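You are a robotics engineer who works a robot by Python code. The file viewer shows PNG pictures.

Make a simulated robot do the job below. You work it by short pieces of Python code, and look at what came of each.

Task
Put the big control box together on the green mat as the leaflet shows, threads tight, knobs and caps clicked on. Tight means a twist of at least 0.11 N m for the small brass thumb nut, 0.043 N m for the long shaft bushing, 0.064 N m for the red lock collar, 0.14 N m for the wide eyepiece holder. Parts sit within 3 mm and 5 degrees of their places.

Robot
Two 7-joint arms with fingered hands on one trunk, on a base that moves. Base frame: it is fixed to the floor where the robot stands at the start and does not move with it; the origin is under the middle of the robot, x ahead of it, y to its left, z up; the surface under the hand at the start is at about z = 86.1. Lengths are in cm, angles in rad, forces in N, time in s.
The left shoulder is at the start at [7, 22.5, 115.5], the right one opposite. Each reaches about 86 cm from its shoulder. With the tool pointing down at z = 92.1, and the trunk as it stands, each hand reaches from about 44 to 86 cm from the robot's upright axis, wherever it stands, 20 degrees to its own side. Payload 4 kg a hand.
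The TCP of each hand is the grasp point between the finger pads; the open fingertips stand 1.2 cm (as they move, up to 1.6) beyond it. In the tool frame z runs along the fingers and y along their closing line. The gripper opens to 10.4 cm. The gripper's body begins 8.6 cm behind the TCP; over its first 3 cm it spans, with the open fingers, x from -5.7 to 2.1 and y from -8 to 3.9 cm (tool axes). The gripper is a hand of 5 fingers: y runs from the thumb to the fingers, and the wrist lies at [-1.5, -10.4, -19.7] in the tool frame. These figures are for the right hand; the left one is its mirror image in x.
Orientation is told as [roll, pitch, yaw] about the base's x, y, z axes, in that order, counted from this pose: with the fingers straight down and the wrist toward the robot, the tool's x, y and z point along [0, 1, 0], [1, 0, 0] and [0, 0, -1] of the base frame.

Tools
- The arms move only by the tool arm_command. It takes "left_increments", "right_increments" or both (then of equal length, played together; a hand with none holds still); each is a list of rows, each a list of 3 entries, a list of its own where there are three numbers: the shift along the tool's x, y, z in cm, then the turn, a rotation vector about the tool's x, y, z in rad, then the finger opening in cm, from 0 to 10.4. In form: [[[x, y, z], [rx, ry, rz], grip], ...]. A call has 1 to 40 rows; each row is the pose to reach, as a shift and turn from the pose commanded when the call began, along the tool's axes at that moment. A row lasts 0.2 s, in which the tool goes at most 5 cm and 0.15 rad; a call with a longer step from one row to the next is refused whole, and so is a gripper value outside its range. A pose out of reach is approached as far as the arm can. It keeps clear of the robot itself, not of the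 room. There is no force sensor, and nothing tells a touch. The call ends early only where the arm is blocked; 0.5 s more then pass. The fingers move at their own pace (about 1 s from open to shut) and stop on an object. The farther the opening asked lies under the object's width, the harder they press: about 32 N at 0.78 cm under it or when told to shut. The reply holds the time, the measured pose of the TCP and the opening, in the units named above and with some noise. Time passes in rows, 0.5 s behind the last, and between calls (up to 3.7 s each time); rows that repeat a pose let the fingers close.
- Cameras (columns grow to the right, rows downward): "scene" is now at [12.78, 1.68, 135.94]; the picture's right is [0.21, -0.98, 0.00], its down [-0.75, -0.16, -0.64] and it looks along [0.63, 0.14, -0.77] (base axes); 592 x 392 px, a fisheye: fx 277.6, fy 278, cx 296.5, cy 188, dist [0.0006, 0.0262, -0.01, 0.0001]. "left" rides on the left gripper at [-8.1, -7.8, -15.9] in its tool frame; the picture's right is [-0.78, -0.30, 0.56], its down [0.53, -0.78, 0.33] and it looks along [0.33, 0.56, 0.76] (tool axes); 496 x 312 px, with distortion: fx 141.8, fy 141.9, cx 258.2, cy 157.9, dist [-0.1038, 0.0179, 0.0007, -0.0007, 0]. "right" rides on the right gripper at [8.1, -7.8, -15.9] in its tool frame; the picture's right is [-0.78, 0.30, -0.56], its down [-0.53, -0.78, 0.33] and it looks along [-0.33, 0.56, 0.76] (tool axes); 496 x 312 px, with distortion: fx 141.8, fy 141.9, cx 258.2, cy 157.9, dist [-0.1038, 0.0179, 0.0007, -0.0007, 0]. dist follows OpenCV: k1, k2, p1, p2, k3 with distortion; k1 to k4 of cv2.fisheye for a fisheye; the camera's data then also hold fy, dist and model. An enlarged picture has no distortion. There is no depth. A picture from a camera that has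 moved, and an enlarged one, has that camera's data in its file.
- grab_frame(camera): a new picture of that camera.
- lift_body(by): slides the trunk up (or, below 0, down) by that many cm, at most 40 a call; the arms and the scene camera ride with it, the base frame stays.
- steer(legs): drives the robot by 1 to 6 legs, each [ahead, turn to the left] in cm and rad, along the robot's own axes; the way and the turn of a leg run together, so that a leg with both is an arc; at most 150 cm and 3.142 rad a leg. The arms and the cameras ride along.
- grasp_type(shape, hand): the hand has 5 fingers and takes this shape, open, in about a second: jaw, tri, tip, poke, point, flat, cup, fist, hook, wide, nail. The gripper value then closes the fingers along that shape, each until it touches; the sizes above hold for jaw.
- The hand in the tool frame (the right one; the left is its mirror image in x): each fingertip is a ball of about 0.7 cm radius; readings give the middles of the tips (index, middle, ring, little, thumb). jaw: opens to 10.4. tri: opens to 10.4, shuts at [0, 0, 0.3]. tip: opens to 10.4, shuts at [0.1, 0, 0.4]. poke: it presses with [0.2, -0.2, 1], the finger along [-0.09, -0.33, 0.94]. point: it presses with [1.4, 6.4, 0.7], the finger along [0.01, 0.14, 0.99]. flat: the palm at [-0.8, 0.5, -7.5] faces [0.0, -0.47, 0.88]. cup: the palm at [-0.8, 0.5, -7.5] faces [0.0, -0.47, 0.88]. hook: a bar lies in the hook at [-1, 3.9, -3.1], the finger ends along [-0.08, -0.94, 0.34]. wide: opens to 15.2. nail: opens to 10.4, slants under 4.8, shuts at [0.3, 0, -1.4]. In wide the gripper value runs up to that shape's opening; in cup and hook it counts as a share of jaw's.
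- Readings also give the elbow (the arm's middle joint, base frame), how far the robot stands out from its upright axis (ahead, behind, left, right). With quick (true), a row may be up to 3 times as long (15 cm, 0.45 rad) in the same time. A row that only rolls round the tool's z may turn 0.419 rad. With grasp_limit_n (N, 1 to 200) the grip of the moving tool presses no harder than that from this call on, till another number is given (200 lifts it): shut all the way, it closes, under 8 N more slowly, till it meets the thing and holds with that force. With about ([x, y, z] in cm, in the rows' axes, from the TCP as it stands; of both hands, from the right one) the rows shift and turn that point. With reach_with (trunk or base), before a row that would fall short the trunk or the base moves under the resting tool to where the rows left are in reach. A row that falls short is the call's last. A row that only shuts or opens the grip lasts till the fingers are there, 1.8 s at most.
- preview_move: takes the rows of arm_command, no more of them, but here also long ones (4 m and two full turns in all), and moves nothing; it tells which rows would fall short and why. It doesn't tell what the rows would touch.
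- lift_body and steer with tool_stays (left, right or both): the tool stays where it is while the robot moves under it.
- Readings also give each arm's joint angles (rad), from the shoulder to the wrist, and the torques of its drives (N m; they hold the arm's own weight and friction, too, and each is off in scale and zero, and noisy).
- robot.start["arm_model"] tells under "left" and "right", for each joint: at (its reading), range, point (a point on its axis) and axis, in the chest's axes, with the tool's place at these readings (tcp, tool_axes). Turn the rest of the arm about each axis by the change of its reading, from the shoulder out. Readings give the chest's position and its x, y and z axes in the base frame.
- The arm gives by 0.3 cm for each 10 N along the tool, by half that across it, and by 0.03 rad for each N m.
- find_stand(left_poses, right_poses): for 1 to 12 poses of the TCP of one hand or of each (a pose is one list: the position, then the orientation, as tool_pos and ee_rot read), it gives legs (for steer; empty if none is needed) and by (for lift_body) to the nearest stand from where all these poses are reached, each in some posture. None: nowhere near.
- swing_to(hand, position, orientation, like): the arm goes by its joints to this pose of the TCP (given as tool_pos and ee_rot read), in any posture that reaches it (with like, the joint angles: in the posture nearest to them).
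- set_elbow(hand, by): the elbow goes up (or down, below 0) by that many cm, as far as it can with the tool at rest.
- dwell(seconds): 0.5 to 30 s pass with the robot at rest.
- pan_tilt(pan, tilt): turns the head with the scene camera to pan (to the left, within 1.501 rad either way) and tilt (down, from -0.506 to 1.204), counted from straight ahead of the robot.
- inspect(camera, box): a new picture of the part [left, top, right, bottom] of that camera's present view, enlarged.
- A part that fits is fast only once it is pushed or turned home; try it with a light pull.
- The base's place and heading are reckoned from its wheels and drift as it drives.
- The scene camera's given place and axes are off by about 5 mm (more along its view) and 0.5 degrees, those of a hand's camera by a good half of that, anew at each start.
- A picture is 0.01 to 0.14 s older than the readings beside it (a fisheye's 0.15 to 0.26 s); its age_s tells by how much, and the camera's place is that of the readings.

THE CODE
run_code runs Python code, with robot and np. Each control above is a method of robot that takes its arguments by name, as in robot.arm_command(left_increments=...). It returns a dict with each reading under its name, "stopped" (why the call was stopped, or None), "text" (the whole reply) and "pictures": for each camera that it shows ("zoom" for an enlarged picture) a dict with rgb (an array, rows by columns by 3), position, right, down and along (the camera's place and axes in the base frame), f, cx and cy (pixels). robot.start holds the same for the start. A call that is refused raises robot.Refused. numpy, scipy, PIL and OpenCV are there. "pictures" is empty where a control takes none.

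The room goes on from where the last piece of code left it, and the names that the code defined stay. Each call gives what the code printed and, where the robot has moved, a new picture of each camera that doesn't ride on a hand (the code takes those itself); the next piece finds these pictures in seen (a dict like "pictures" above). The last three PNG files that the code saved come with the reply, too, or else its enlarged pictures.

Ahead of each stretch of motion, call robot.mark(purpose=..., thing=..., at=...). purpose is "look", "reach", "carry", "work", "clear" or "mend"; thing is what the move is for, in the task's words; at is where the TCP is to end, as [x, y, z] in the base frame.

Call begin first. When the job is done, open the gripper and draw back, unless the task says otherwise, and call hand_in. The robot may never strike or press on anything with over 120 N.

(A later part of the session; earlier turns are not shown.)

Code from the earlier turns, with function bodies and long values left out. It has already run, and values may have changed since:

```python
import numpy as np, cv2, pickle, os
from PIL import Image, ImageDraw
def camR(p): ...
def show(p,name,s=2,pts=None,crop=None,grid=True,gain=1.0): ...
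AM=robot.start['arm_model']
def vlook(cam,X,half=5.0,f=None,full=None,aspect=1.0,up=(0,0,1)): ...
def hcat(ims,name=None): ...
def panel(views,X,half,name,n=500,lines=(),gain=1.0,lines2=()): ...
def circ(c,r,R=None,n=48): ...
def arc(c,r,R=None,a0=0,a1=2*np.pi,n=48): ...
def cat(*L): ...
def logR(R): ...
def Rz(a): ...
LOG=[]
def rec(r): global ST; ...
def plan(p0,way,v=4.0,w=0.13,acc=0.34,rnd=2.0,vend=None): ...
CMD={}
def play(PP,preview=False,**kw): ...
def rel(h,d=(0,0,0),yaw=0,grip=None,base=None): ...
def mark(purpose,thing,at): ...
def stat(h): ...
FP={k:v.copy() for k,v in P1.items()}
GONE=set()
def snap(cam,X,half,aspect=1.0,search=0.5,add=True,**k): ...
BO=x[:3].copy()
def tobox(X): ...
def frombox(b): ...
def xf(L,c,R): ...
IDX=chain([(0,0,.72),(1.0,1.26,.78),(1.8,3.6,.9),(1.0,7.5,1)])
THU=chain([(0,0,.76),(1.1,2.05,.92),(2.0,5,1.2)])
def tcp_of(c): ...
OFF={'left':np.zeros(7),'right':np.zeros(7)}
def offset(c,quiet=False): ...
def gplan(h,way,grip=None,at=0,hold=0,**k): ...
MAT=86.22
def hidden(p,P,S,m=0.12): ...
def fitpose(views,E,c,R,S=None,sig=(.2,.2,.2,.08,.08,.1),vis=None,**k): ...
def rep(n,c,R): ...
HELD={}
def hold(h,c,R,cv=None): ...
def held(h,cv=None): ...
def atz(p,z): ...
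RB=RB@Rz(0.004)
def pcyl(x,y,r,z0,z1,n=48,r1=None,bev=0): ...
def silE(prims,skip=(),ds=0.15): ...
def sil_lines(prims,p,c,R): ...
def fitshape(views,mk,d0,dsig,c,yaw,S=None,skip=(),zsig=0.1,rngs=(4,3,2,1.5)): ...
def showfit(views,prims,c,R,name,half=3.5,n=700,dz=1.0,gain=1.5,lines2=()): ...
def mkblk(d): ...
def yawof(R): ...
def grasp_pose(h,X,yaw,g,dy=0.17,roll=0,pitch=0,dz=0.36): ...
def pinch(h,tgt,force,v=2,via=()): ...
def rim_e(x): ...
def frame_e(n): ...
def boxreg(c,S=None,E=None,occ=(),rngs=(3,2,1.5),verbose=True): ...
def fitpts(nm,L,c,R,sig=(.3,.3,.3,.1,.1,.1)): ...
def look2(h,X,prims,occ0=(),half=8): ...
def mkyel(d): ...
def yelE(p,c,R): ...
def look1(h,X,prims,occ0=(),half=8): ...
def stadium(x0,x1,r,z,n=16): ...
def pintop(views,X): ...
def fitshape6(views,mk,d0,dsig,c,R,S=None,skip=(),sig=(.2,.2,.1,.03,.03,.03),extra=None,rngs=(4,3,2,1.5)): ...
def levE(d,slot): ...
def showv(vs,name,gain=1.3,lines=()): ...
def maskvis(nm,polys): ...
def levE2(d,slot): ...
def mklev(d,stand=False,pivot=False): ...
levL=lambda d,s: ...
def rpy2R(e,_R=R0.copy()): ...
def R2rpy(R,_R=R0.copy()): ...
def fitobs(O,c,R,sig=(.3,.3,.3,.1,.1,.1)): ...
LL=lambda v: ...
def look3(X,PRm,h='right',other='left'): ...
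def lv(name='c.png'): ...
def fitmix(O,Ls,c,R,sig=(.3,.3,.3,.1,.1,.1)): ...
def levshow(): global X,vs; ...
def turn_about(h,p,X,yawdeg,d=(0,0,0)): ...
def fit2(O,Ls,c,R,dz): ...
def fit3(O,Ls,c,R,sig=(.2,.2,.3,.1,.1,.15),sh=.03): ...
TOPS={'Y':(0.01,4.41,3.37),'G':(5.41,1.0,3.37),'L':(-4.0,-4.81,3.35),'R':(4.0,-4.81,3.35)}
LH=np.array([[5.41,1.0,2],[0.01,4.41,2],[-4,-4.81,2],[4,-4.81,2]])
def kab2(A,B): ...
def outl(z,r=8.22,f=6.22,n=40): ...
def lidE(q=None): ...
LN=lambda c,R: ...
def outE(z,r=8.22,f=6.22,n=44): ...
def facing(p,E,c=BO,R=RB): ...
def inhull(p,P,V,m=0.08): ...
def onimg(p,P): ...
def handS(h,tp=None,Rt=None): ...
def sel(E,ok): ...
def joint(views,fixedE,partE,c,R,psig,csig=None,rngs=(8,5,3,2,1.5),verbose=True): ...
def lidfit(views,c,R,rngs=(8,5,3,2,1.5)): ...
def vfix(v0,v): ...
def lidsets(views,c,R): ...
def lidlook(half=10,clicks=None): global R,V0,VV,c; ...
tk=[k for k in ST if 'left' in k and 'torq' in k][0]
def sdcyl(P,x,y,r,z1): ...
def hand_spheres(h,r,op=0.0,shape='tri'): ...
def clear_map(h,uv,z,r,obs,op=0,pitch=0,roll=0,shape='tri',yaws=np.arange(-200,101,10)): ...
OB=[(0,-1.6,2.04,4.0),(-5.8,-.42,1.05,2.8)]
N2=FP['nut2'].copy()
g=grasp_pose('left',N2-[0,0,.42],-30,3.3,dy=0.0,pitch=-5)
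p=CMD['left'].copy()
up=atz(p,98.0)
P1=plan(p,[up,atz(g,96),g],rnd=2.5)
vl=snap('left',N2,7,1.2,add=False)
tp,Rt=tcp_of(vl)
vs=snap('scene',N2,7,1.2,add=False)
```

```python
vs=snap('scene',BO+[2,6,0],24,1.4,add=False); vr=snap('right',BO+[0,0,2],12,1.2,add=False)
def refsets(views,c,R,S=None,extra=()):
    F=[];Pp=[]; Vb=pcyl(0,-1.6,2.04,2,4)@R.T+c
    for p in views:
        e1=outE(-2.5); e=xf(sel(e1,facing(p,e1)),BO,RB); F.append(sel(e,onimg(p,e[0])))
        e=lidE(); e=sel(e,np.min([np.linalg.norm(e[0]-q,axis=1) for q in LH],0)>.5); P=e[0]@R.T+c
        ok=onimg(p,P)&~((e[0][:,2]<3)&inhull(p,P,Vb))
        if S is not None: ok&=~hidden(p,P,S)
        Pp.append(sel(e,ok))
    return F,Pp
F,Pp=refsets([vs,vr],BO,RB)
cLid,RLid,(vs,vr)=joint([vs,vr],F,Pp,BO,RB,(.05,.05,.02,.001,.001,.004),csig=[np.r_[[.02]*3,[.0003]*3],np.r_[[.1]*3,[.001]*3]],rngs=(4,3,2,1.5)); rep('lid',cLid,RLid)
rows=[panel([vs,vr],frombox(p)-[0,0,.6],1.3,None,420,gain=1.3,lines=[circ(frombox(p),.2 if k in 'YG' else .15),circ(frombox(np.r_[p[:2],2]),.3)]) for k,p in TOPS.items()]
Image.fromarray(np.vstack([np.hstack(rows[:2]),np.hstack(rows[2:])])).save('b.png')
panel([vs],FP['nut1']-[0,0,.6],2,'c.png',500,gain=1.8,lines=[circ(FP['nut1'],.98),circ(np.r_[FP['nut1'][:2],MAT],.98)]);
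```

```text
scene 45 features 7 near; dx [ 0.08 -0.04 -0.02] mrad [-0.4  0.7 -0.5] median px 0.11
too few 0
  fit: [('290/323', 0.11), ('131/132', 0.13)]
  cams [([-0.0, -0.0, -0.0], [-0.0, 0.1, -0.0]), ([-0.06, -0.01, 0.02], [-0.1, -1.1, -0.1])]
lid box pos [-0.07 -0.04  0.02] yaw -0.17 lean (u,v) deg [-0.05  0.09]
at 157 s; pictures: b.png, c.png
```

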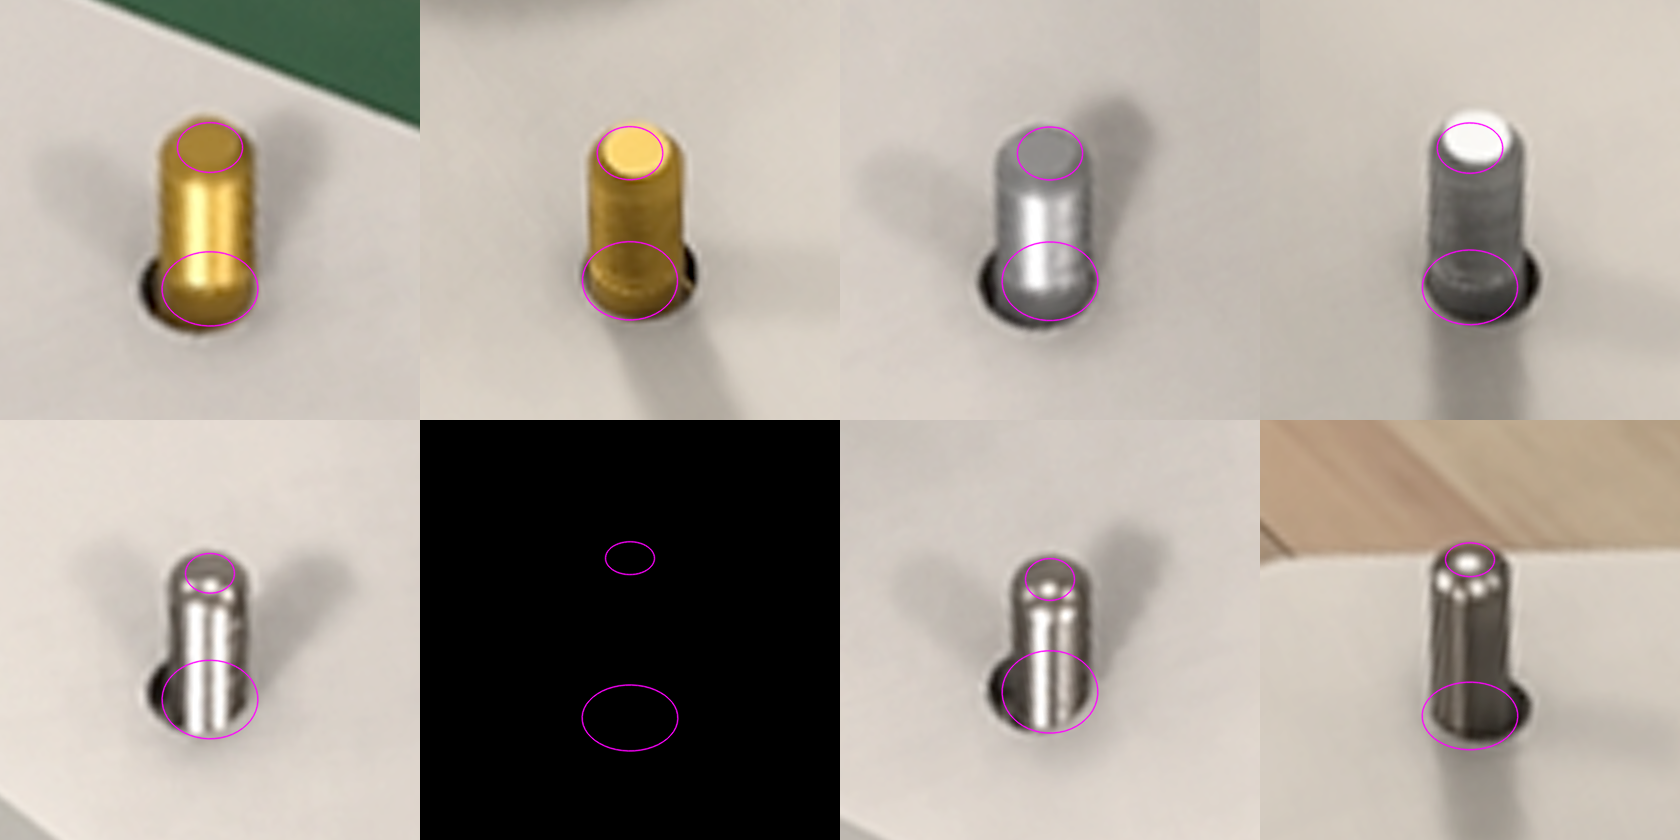

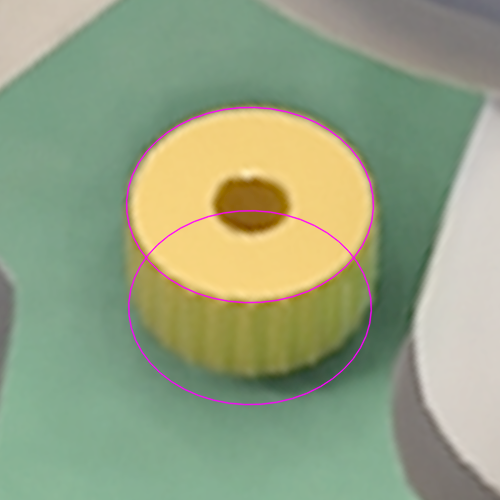

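```python
def refreg(v,S=None,occ=(),rngs=(10,6,4,3,2,1.5),verbose=True):
    F,Pp=refsets([v],cLid,RLid,S); e=cat(F[0],xf(Pp[0],cLid,RLid)); ok=np.ones(len(e[0]),bool)
    if S is not None: ok&=~hidden(v,e[0],S)
    for V in list(occ)+LIDOCC: ok&=~inhull(v,e[0],V)
    e=sel(e,ok); sc=v['cam']=='scene'
    _,_,(v1,)=joint([v],[e],None,BO,RB,[1]*6,csig=[np.r_[[.08]*3,[.0002]*3]],rngs=rngs[:3],verbose=False)
    _,_,(v2,)=joint([v1],[e],None,BO,RB,[1]*6,csig=[np.r_[[.03]*3,[.0005]*3] if sc else np.r_[[.06]*3,[.0015]*3]],rngs=rngs[3:],verbose=verbose)
    if verbose: print('  reg',v['cam'],(v2['position']-v['position']).round(2),(logR(camR(v2)@camR(v).T)*1e3).round(1))
    return v2
LIDOCC=[]
h='left'
hold(h,N2.copy(),np.eye(3)); HELD[h]=(np.array([-.05,-.05,-.06]),HELD[h][1])
play({h:np.array([np.r_[CMD[h][:6],0]]*2)},grasp_limit_n=15); stat(h)
GONE.add('nut2') if isinstance(GONE,set) else GONE.append('nut2')
SL=frombox([-4.0,-4.81,0]); SR=frombox([4.0,-4.81,0])
def axpose(h,X,yaw,pitch=None,roll=None,g=None):
    """command that puts the held part's origin at X with the hand at this yaw (tilt as now)"""
    p=CMD[h].copy(); p[5]=np.radians(yaw)
    if pitch is not None: p[4]=np.radians(pitch)
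    if roll is not None: p[3]=np.radians(roll)
    if g is not None: p[6]=g
    p[:3]=X-rpy2R(p[3:6])@HELD[h][0]-OFF[h][:3]; return p
tg=axpose(h,SL+[0,0,3.35+.4+1.4],80); print(tg)
P=gplan(h,[atz(CMD[h],97),atz(tg,97.5),tg],hold=2,rnd=2.5,w=.14); print(play({h:P},preview=True))
mark('carry','thumb nut',tg); play({h:P}); stat(h)
vl=snap(h,BO+[0,0,2],12,1.2,add=False); vs=snap('scene',BO+[0,0,2],12,1.2,add=False)
S=handS(h,*tcp_of(vl)); vl=refreg(vl,S); vs=refreg(vs,S); offset(vl); c,R=held(h,vl); print(tobox(c))
panel([vl,vs],SL+[0,0,4],2.5,'b.png',800,gain=1.3,lines=[circ(c,.98),circ(c,.29)],lines2=[circ(SL+[0,0,3.35],.15),circ(SL+[0,0,2],.29)]);
```

```text
left t 159.9 pos [38.98, 27.53, 87.62] rot [0.0, -0.084, -0.528] gap 1.0 | cmd [39.04 27.55 87.47] [  0.  -5. -30.] 0.0
   q [0.895, 1.208, -1.168, 2.325, 0.998, -0.859, 0.374] tips [[-0.85, 1.15, 0.36], [0.98, 1.03, 0.39], [2.48, -0.49, -6.47], [3.69, -0.61, -7.11], [-0.08, -1.62, 0.33]] chest [3.06, 0.29, 115.31]
[44.6  13.85 95.06  0.   -0.09  1.4   0.  ]
every row is in reach
left fingertips at the last pose, as now bent (base frame): [[45.7, 14.8, 94.8], [43.9, 15.0, 94.7], [42.0, 13.2, 101.5], [40.8, 13.3, 102.1], [44.3, 12.3, 94.6]]
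left t 164.3 pos [44.64, 13.68, 94.95] rot [0.004, -0.088, 1.392] gap 1.01 | cmd [44.6  13.85 95.06] [ 0. -5. 80.] 0.0
   q [1.883, -0.002, -1.913, 1.791, 1.597, -1.883, 2.824] tips [[-0.85, 1.15, 0.36], [0.98, 1.03, 0.39], [2.52, -0.43, -6.49], [3.69, -0.61, -7.11], [-0.01, -1.43, 0.33]] chest [3.0, 0.38, 115.55]
too few 0
too few 0
  fit: [('199/245', 0.17)]
  cams [([0.02, 0.02, 0.0], [-0.7, 0.8, 0.5])]
  reg left [0.07 0.06 0.1 ] [-2.5  2.5  0.7]
  fit: [('161/180', 0.1)]
  cams [([0.01, 0.01, 0.0], [0.3, 0.2, -0.6])]
  reg scene [-0.   -0.1   0.04] [ 0.3  0.2 -0.7]
left seen-cmd [ 0.22 -0.3  -0.06] [ 0.28  0.05 -0.35]  raw-cmd [ 0.19 -0.32 -0.15] [ 0.16 -0.12 -0.38]
[-3.81 -4.76  4.94]
at 164 s; pictures: scene, b.png
```

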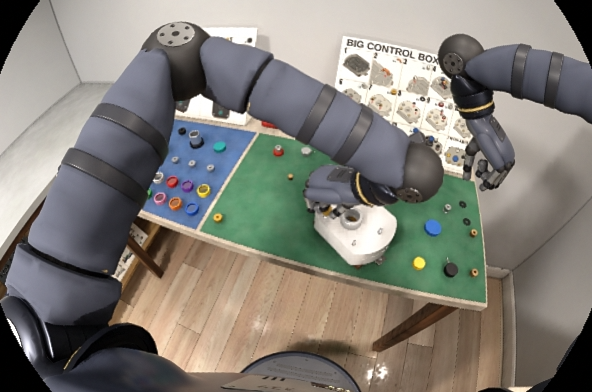

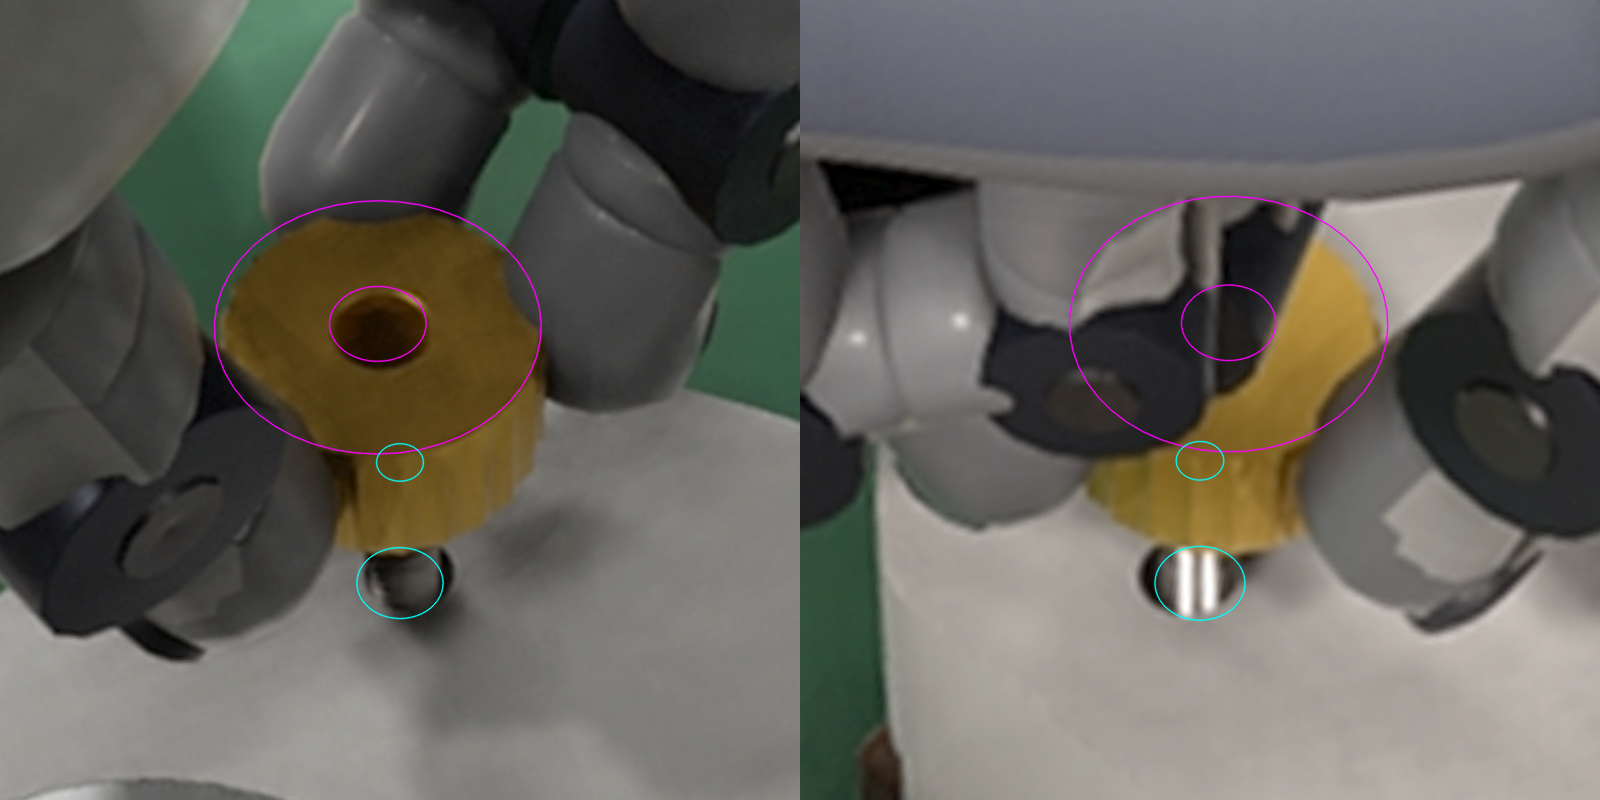

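```python
def rounds(circs,prims):
    """edge model for a turned part: full circles (z,r) and the silhouette of its cylinders"""
    def E(p,c,R):
        L=[arc([0,0,z],r,None,n=int(max(16,36*r))) for z,r in circs]; L.append(silE(prims,ds=.12)(p,c,R)); return cat(*L)
    return E
def tipS(h,tp,Rt,grow=0.0):
    t=np.array(ST[h+'_fingertips']); o=[]
    for i,ch,s in((0,IDX,1),(1,IDX,1),(4,THU,-1)):
        if t[i][2]>-1.5: o.append(np.c_[(t[i]+np.c_[0*ch[:,0],s*ch[:,0],-ch[:,1]])@Rt.T+tp,ch[:,2]+grow])
    return np.vstack(o)
def hid2(p,P,S,m=.05):
    d=P-p['position']; L=np.linalg.norm(d,axis=1); d=d/L[:,None]; cc=S[:,:3]-p['position']; t=d@cc.T
    dist2=np.maximum((cc*cc).sum(1)[None]-t*t,0); rr=(S[:,3]+m)[None]
    return ((dist2<rr**2)&(t-np.sqrt(np.maximum(rr**2-dist2,0))<L[:,None]+.02)).any(1)
def partfit(h,views,E,c,R,sig=(.15,.15,.12,.03,.03,1e-4),rngs=(6,4,3,2,1.5)):
    tp,Rt=tcp_of(views[0]); S1=tipS(h,tp,Rt); S2=handS(h,tp,Rt)[len(IDX)+len(THU):]
    vis=lambda p,P:~hid2(p,P,S1)&onimg(p,P)&(~hid2(p,P,S2) if p['cam']!=h else True)
    return fitpose(views,E,c,R,None,sig,vis,rngs=rngs)
NP=[pcyl(0,0,.98,-1.0,0,bev=.04)]; NE=rounds([(0,.96),(0,.3)],NP)
c,R=partfit(h,[vl,vs],NE,c,np.eye(3)); rep('nut',c,R); print('bottom',tobox(c+R@[0,0,-1.4]))
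def showp(views,c,R,prims,circs,name,X=None,half=2.5,n=700,l2=(),gain=1.4):
    hcat([panel([v],c if X is None else X,half,None,n,gain=gain,lines=sil_lines(prims,v,c,R)+[circ(c+R@[0,0,z],r,R) for z,r in circs],lines2=l2) for v in views],name)
showp([vl,vs],c,R,NP,[(0,.96),(0,.3)],'b.png',SL+[0,0,4],l2=[circ(SL+[0,0,2],.25)])
z=vlook('scene',N2,3); show(z,'c.png',2,gain=1.5)
```

```text
fit: [('39/55', 0.38), ('11/25', 0.63)]
nut box pos [-3.85 -4.79  4.82] yaw 115.38 lean (u,v) deg [ 1.12 -0.44]
bottom [-3.88 -4.78  3.42]
at 164 s; pictures: b.png, c.png
```

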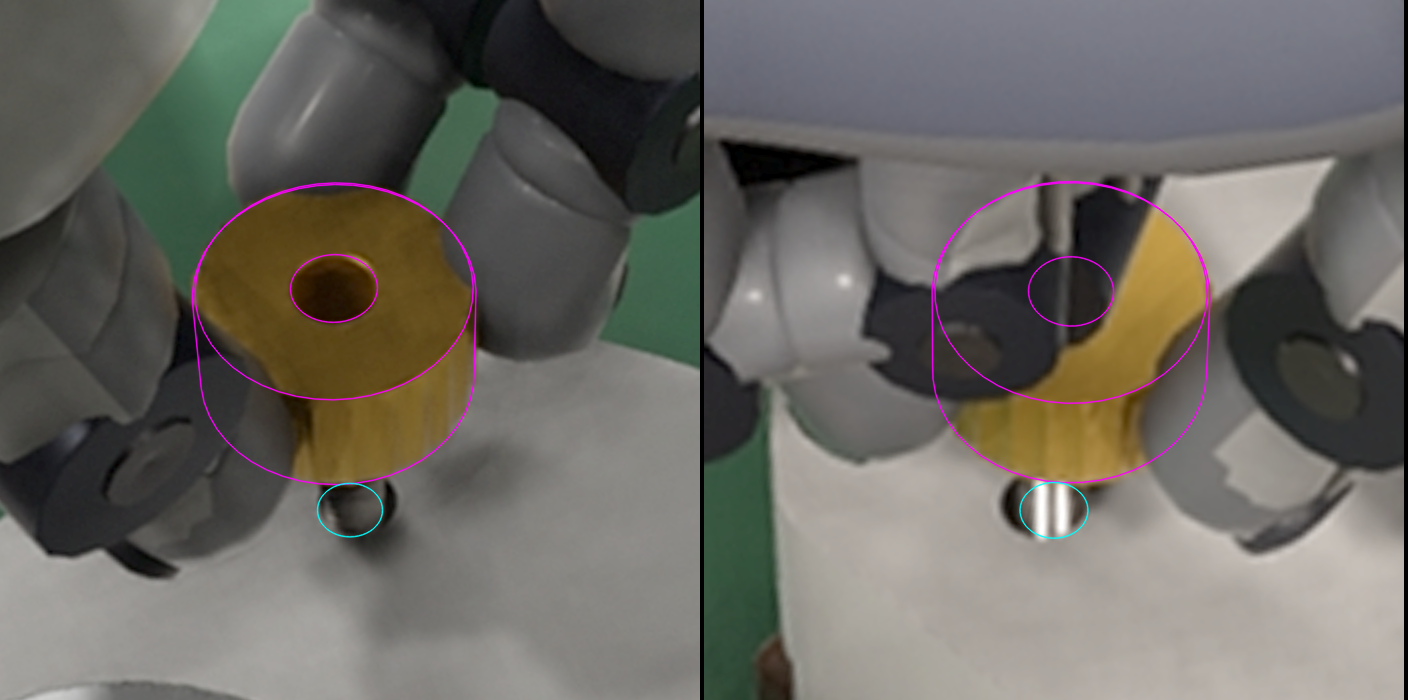

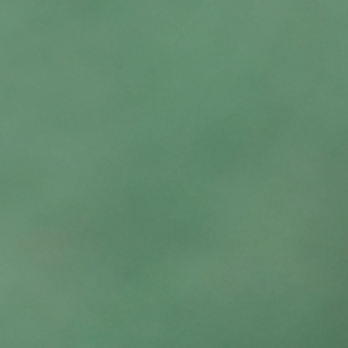

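```python
hold(h,c,R,vl)
d=RB@np.array([-.13,-.02,0]); t1=rel(h,d+[0,0,.03]); t2=rel(h,d+[0,0,-.5])
mark('work','thumb nut',t2)
play({h:np.array([t1,(t1+t2)/2,t2,t2])}); stat(h)
def nutlook(h,X,E=None,prims=None,circs=None,scene=True,name='b.png',zc=3.4,half=2.5,sig=(.1,.1,.25,.02,.02,1e-4),c0=None):
    global vl,vs,c,R
    E=E or NE; prims=prims or NP; circs=circs or [(0,.96),(0,.3)]
    vl=snap(h,BO+[0,0,2],12,1.2,add=False); S=handS(h,*tcp_of(vl)); c,R=held(h,vl); occ=[V@R.T+c for V in prims]
    vl=refreg(vl,S,occ); V=[vl]
    if scene: vs=refreg(snap('scene',BO+[0,0,2],12,1.2,add=False),S,occ); V.append(vs)
    offset(vl); c,R=held(h,vl); print('pred',tobox(c))
    if c0 is not None: c,R=c0,np.eye(3)
    c,R=partfit(h,V,E,c,R,sig); rep('fit',c,R); print('torq',ST[h+'_joint torques'])
    showp(V,c,R,prims,circs,name,X+[0,0,zc],half,l2=[circ(X+[0,0,2],.25)])
nutlook(h,SL)
```

```text
left t 165.5 pos [44.55, 13.86, 94.41] rot [0.001, -0.091, 1.398] gap 1.01 | cmd [44.63 13.97 94.56] [ 0. -5. 80.] 0.0
   q [1.923, -0.021, -1.965, 1.791, 1.634, -1.822, 2.829] tips [[-0.85, 1.15, 0.36], [0.98, 1.03, 0.39], [2.52, -0.43, -6.49], [3.69, -0.61, -7.11], [-0.01, -1.43, 0.33]] chest [3.01, 0.36, 115.51]
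too few 0
  fit: [('194/241', 0.23)]
  cams [([0.0, 0.0, 0.0], [-0.3, 0.2, -0.2])]
  reg left [ 0.06  0.01 -0.05] [-3.3  4.  -0.3]
too few 0
  fit: [('159/177', 0.11)]
  cams [([0.01, 0.0, -0.0], [0.3, 0.1, -0.5])]
  reg scene [-0.01 -0.07  0.09] [ 0.3  0.2 -0.7]
left seen-cmd [ 0.19 -0.28 -0.1 ] [0.28 0.05 0.05]  raw-cmd [ 0.19 -0.25 -0.04] [ 0.09 -0.18  0.08]
pred [-3.99 -4.84  4.28]
  fit: [('42/54', 0.25), ('7/27', 0.73)]
fit box pos [-3.97 -4.82  4.31] yaw 115.78 lean (u,v) deg [ 1.1  -0.69]
torq [21.51, 2.55, 7.97, -2.02, -0.39, -0.69, 0.07]
at 166 s; pictures: scene, b.png
```

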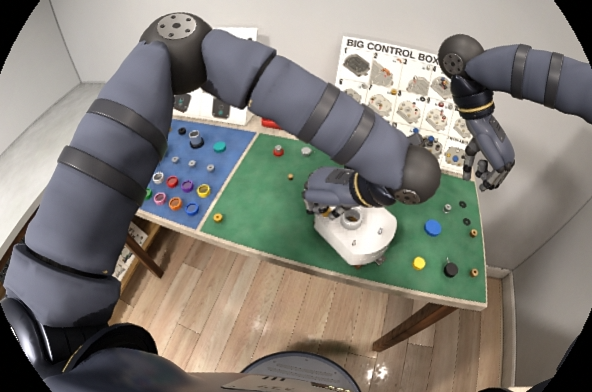

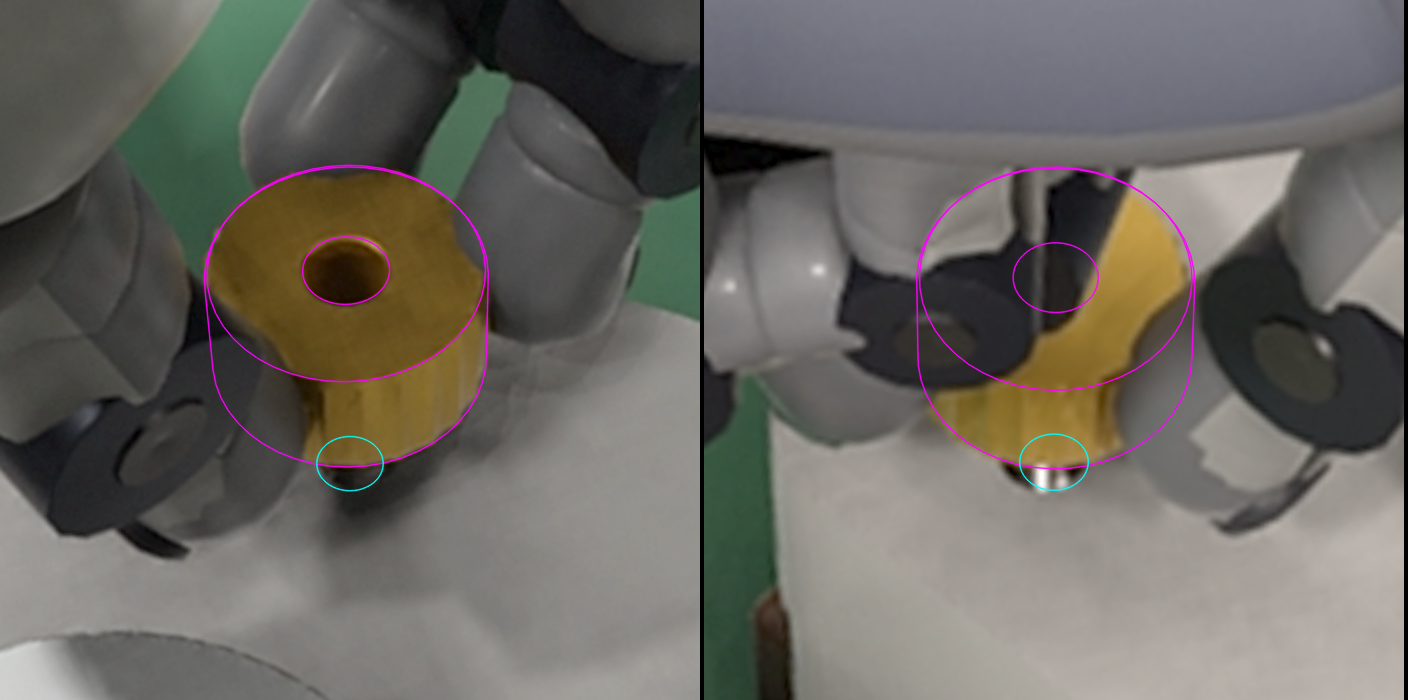

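```python
hold(h,c,R,vl)
t2=rel(h,(0,0,-.55))
play({h:np.array([(CMD[h]+t2)/2,t2,t2])}); stat(h)
nutlook(h,SL)
```

```text
left t 166.3 pos [44.65, 13.89, 93.87] rot [0.001, -0.089, 1.398] gap 1.0 | cmd [44.63 13.97 94.01] [ 0. -5. 80.] 0.0
   q [1.913, -0.021, -1.972, 1.789, 1.623, -1.815, 2.834] tips [[-0.85, 1.15, 0.36], [0.98, 1.03, 0.39], [2.52, -0.43, -6.49], [3.69, -0.61, -7.11], [-0.01, -1.43, 0.33]] chest [3.02, 0.33, 115.42]
too few 0
  fit: [('197/237', 0.18)]
  cams [([0.02, -0.01, -0.01], [0.6, 0.8, 0.6])]
  reg left [0.04 0.07 0.02] [0.7 2.4 0.8]
too few 0
  fit: [('152/168', 0.1)]
  cams [([0.0, 0.0, -0.0], [0.1, 0.1, -0.4])]
  reg scene [-0.02 -0.05  0.09] [ 0.2  0.1 -0.4]
left seen-cmd [ 0.22 -0.28 -0.08] [0.23 0.07 0.08]  raw-cmd [ 0.23 -0.35 -0.13] [0.08 0.08 0.04]
pred [-3.99 -4.8   3.77]
  fit: [('39/54', 0.35), ('14/25', 0.51)]
fit box pos [-3.99 -4.78  3.78] yaw 115.83 lean (u,v) deg [ 0.36 -1.41]
torq [21.51, 2.84, 7.04, -1.1, -0.11, -0.88, 0.02]
at 166 s; pictures: scene, b.png
```

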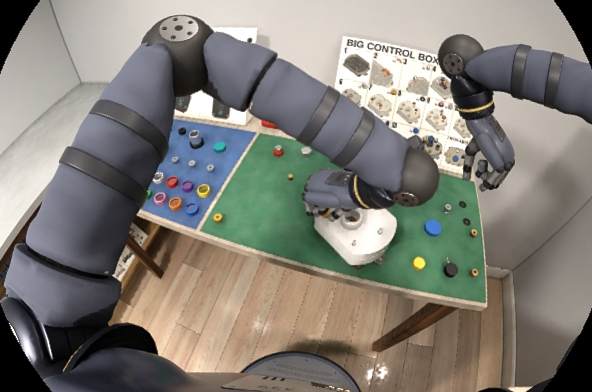

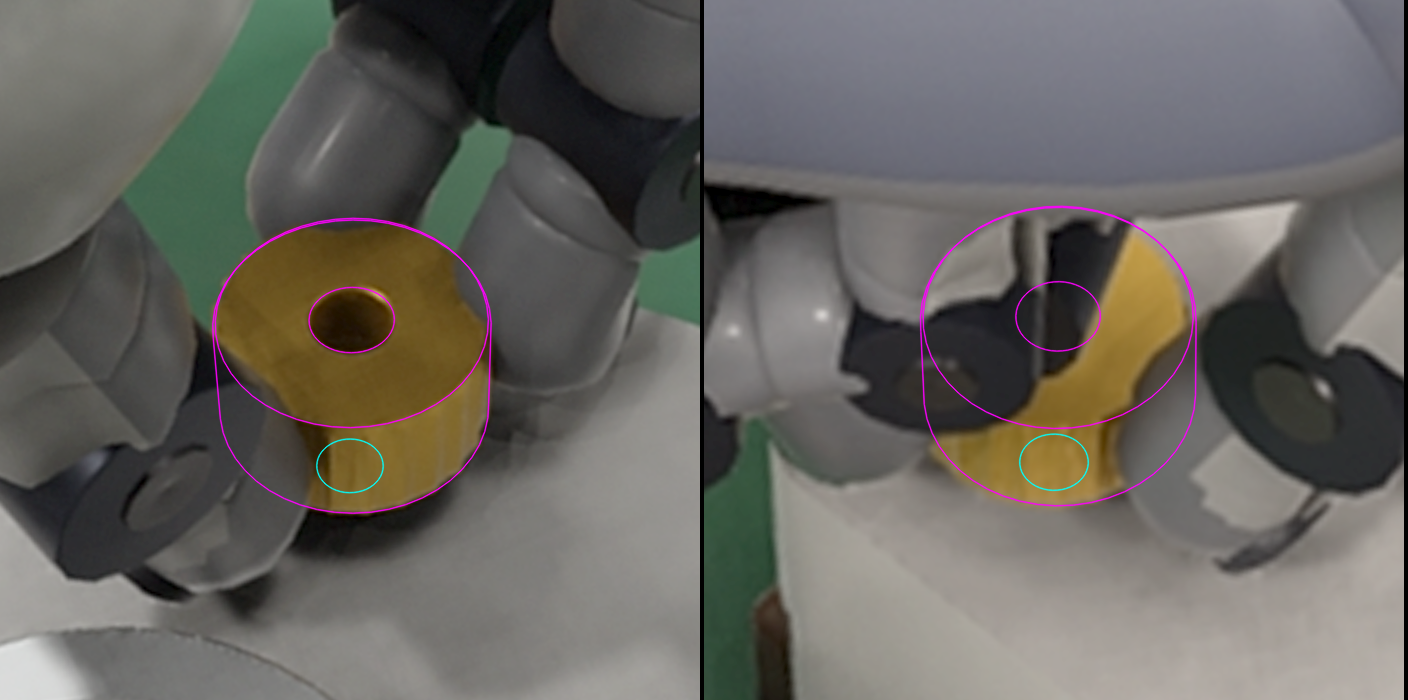

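```python
hold(h,c,R,vl)
t2=rel(h,(0,0,-.35))
play({h:np.array([t2,t2,t2])}); stat(h)
nutlook(h,SL)
```

```text
left t 167.0 pos [44.65, 13.97, 93.83] rot [0.003, -0.089, 1.401] gap 1.02 | cmd [44.63 13.97 93.66] [ 0. -5. 80.] 0.0
   q [1.911, -0.023, -1.974, 1.787, 1.621, -1.815, 2.836] tips [[-0.83, 1.08, 0.25], [0.82, 1.04, 0.41], [2.52, -0.43, -6.49], [3.69, -0.61, -7.11], [0.03, -1.52, 0.26]] chest [2.97, 0.35, 115.43]
too few 0
  fit: [('194/237', 0.2)]
  cams [([0.01, 0.01, 0.0], [-0.5, 0.5, 0.6])]
  reg left [ 0.03  0.03 -0.01] [-0.7  2.9  0.8]
too few 0
  fit: [('150/168', 0.11)]
  cams [([0.0, 0.0, -0.0], [0.2, 0.1, -0.5])]
  reg scene [-0.04 -0.08  0.1 ] [ 0.3  0.1 -0.7]
left seen-cmd [ 0.22 -0.27  0.18] [ 0.18 -0.01  0.17]  raw-cmd [ 0.24 -0.28  0.18] [ 0.02 -0.08  0.13]
pred [-4.   -4.78  3.7 ]
  fit: [('36/53', 0.41), ('11/23', 0.19)]
fit box pos [-4.01 -4.8   3.73] yaw 115.91 lean (u,v) deg [ 0.32 -1.42]
torq [19.26, 1.89, 6.36, -0.87, 0.07, -0.34, 0.03]
at 167 s; pictures: scene, b.png
```

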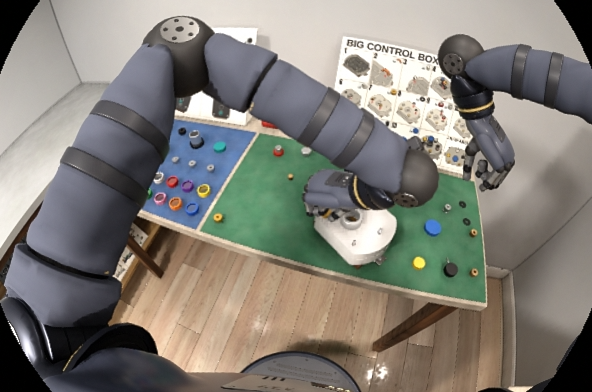

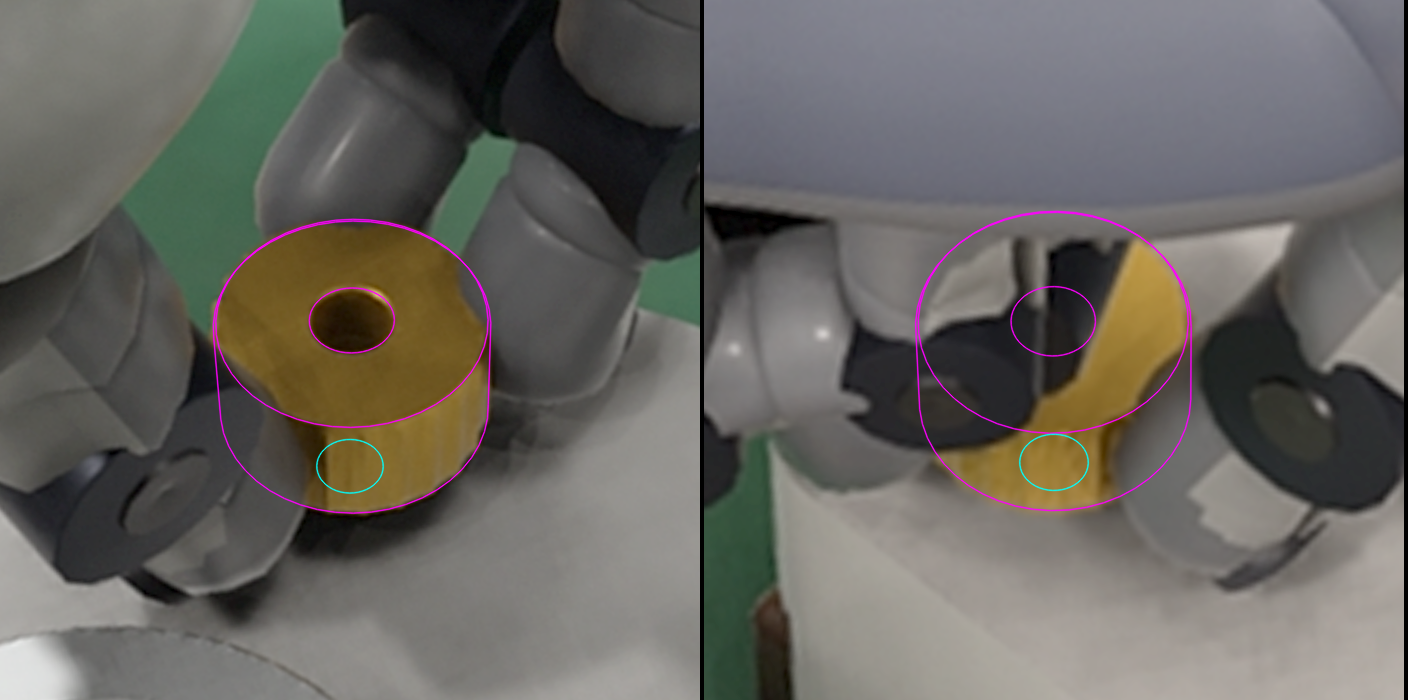

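```python
def offy(h,yaw):
    if h=='left': return np.array([.2,np.interp(yaw,[-180,-110,0,80],[-.12,-.13,-.16,-.28]),0])
    return np.array([np.interp(yaw,[-200,-110,0],[.15,.15,.2]),-.08,0])
def turnrows(h,X,y1,dz=0.0,w=.14,p0=None,loc=None,hold_=0):
    """rows that turn the hand about the upright axis through X, from its present heading to y1"""
    p0=(CMD[h] if p0 is None else p0).copy(); y0=np.degrees(p0[5])
    Y=np.degrees(plan(np.r_[0,0,0,0,0,p0[5],0],[np.r_[0,0,0,0,0,np.radians(y1),0]],w=w,acc=.5)[:,5]); rows=[]
    r0=p0[:3]+offy(h,y0)-X; r0[2]=0
    for y in Y:
        p=p0.copy(); p[5]=np.radians(y); q=X+Rz(np.radians(y-y0))@r0-offy(h,y); p[:2]=q[:2]; p[2]=p0[2]+dz*(y-y0)/(y1-y0); rows.append(p)
    return np.array(rows+[rows[-1]]*hold_)
hold(h,frombox([-4,-4.81,3.73]),np.eye(3),vl); print(HELD[h][0])
p0=rel(h,(0,0,.1)); P=turnrows(h,SL,-35,-.1,p0=p0,hold_=1)
print(play({h:turnrows(h,SL,-175,-.2,p0=p0)},preview=True))
play({h:P}); stat(h); nutlook(h,SL)
```

```text
[-0.05 -0.02 -0.  ]
every row is in reach
left fingertips at the last pose, as now bent (base frame): [[43.5, 14.5, 93.3], [43.8, 12.8, 93.2], [45.9, 11.3, 100.0], [46.2, 10.1, 100.6], [46.2, 13.7, 93.1]]
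left t 170.7 pos [44.79, 13.83, 93.77] rot [0.007, -0.087, -0.607] gap 0.91 | cmd [44.73 13.88 93.66] [  0.  -5. -35.] 0.0
   q [2.101, 0.543, -2.26, 2.222, 0.873, -0.531, 1.253] tips [[-0.83, 1.08, 0.25], [0.82, 1.04, 0.41], [2.52, -0.43, -6.49], [3.69, -0.61, -7.11], [-0.04, -1.51, 0.37]] chest [2.97, 0.38, 115.37]
left 11 features 1 near; dx [-0.01 -0.12 -0.02] mrad [ 1.3  0.5 -0.6] median px 0.16
  fit: [('185/224', 0.2)]
  cams [([0.0, -0.01, 0.0], [-0.0, 0.3, 0.4])]
  reg left [ 0.01 -0.02 -0.02] [-0.1  0.5  0.4]
too few 0
  fit: [('217/247', 0.1)]
  cams [([0.02, -0.0, 0.01], [0.4, 0.5, -0.6])]
  reg scene [ 0.05 -0.07  0.23] [ 0.5  0.7 -0.7]
left seen-cmd [ 0.19 -0.11  0.16] [0.42 0.11 0.19]  raw-cmd [0.22 0.01 0.22] [0.4  0.02 0.2 ]
pred [-4.05 -4.84  3.71]
  fit: [('42/52', 0.21), ('37/48', 0.16)]
fit box pos [-4.02 -4.77  3.68] yaw 0.42 lean (u,v) deg [-1.45 -0.69]
torq [16.11, -1.02, 6.87, -0.44, -0.24, -0.01, 0.05]
at 171 s; pictures: scene, b.png
```

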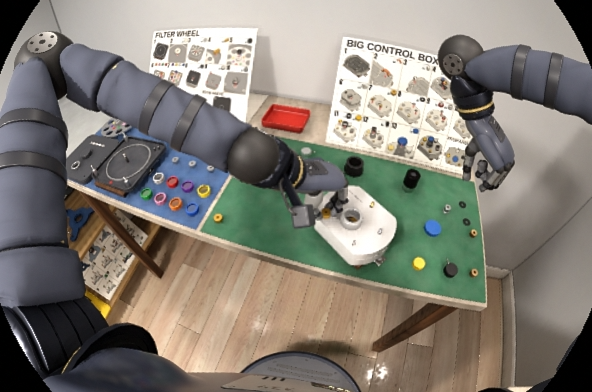

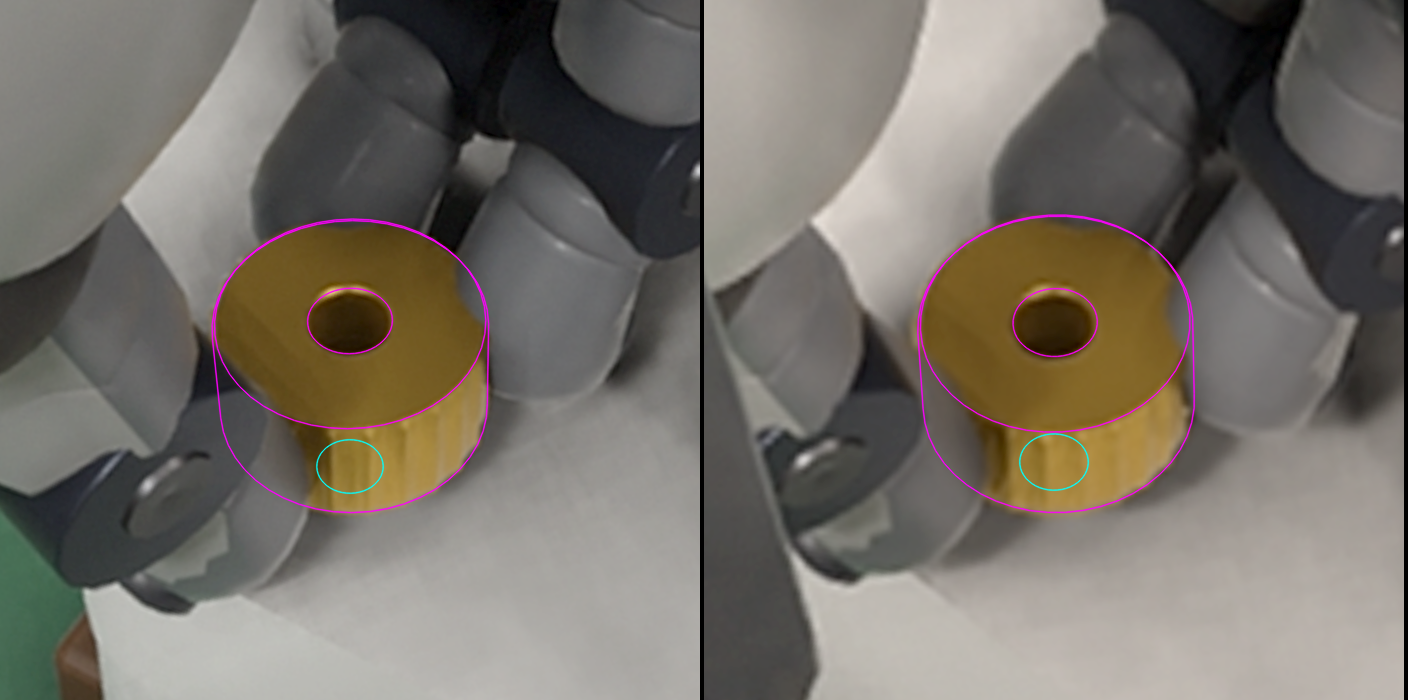

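```python
hold(h,frombox([-4,-4.81,3.69]),np.eye(3),vl); print(HELD[h][0])
P=turnrows(h,SL,-175,-.02,hold_=1)
play({h:P}); stat(h); nutlook(h,SL)
```

```text
[-0.09  0.02  0.02]
left t 175.4 pos [44.75, 13.71, 93.73] rot [0.002, -0.085, -3.053] gap 1.03 | cmd [44.69 13.74 93.64] [   0.   -5. -175.] 0.0
   q [1.611, 0.136, -1.724, 1.253, 2.253, -1.873, -2.154] tips [[-0.83, 1.08, 0.25], [0.94, 0.84, 0.41], [2.52, -0.43, -6.49], [3.69, -0.61, -7.11], [-0.04, -1.51, 0.37]] chest [3.07, 0.46, 115.35]
too few 0
  fit: [('105/161', 0.31)]
  cams [([-0.02, 0.08, 0.03], [-1.2, 3.3, 7.8])]
  reg left [-0.    0.61 -0.32] [-24.2  11.9   7.8]
too few 0
  fit: [('149/209', 0.22)]
  cams [([-0.01, 0.15, -0.01], [-0.1, -0.1, -4.4])]
  reg scene [ 0.09  0.21 -0.1 ] [-0.1 -0.2 -4.6]
left seen-cmd [ 0.26 -0.04  0.12] [ 1.6  -0.84  0.32]  raw-cmd [ 0.37 -0.21  0.11] [ 0.27 -0.03  0.  ]
pred [-4.11 -4.83  3.62]
  fit: [('47/49', 0.16)]
fit box pos [-4.17 -4.82  3.73] yaw -24.37 lean (u,v) deg [-1.1   0.06]
torq [23.67, -0.04, 8.75, -0.32, 0.24, -0.28, 0.02]
at 175 s; pictures: scene, b.png
```

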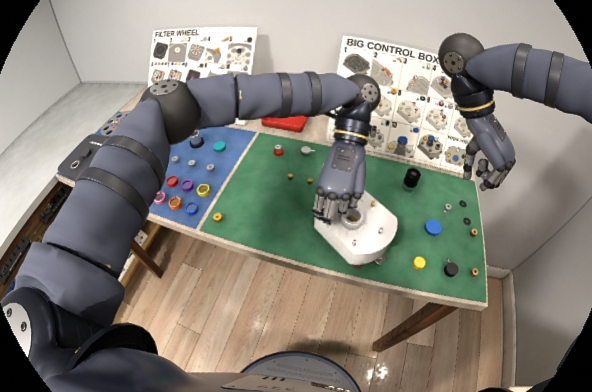

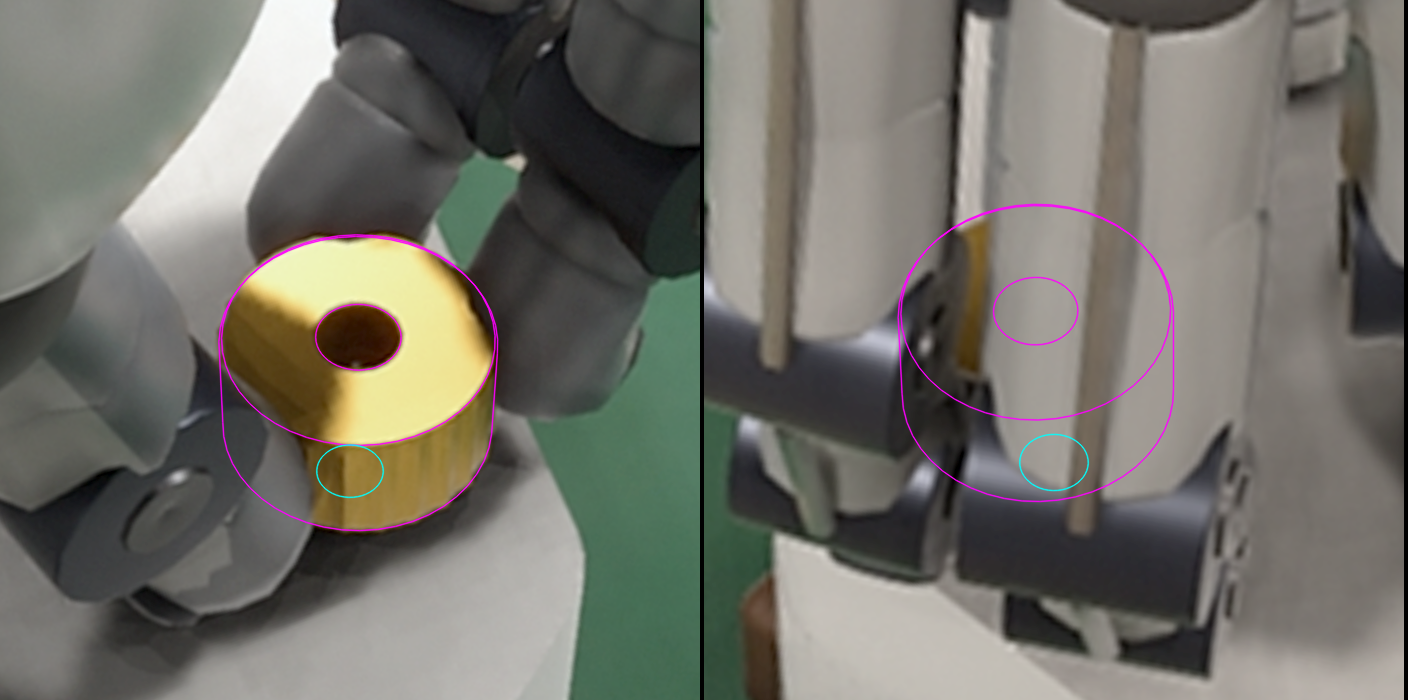

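```python
u1=snap(h,BO+[0,0,2],12,1.2,add=False); u2=snap('scene',BO+[0,0,2],12,1.2,add=False)
ln2=[outl(2)@RLid.T+cLid,frombox(outl(-2.5)),circ(cLid+RLid@[0,-1.6,4],2.04),circ(cLid+RLid@[0,-1.6,4],1.49),circ(cLid+RLid@[-5.8,-.42,2.8],1.05)]
panel([u1,u2],BO+[0,0,2],9.5,'b.png',950,lines=ln2);
```

```text
too few 0
too few 0
at 175 s; pictures: b.png
```

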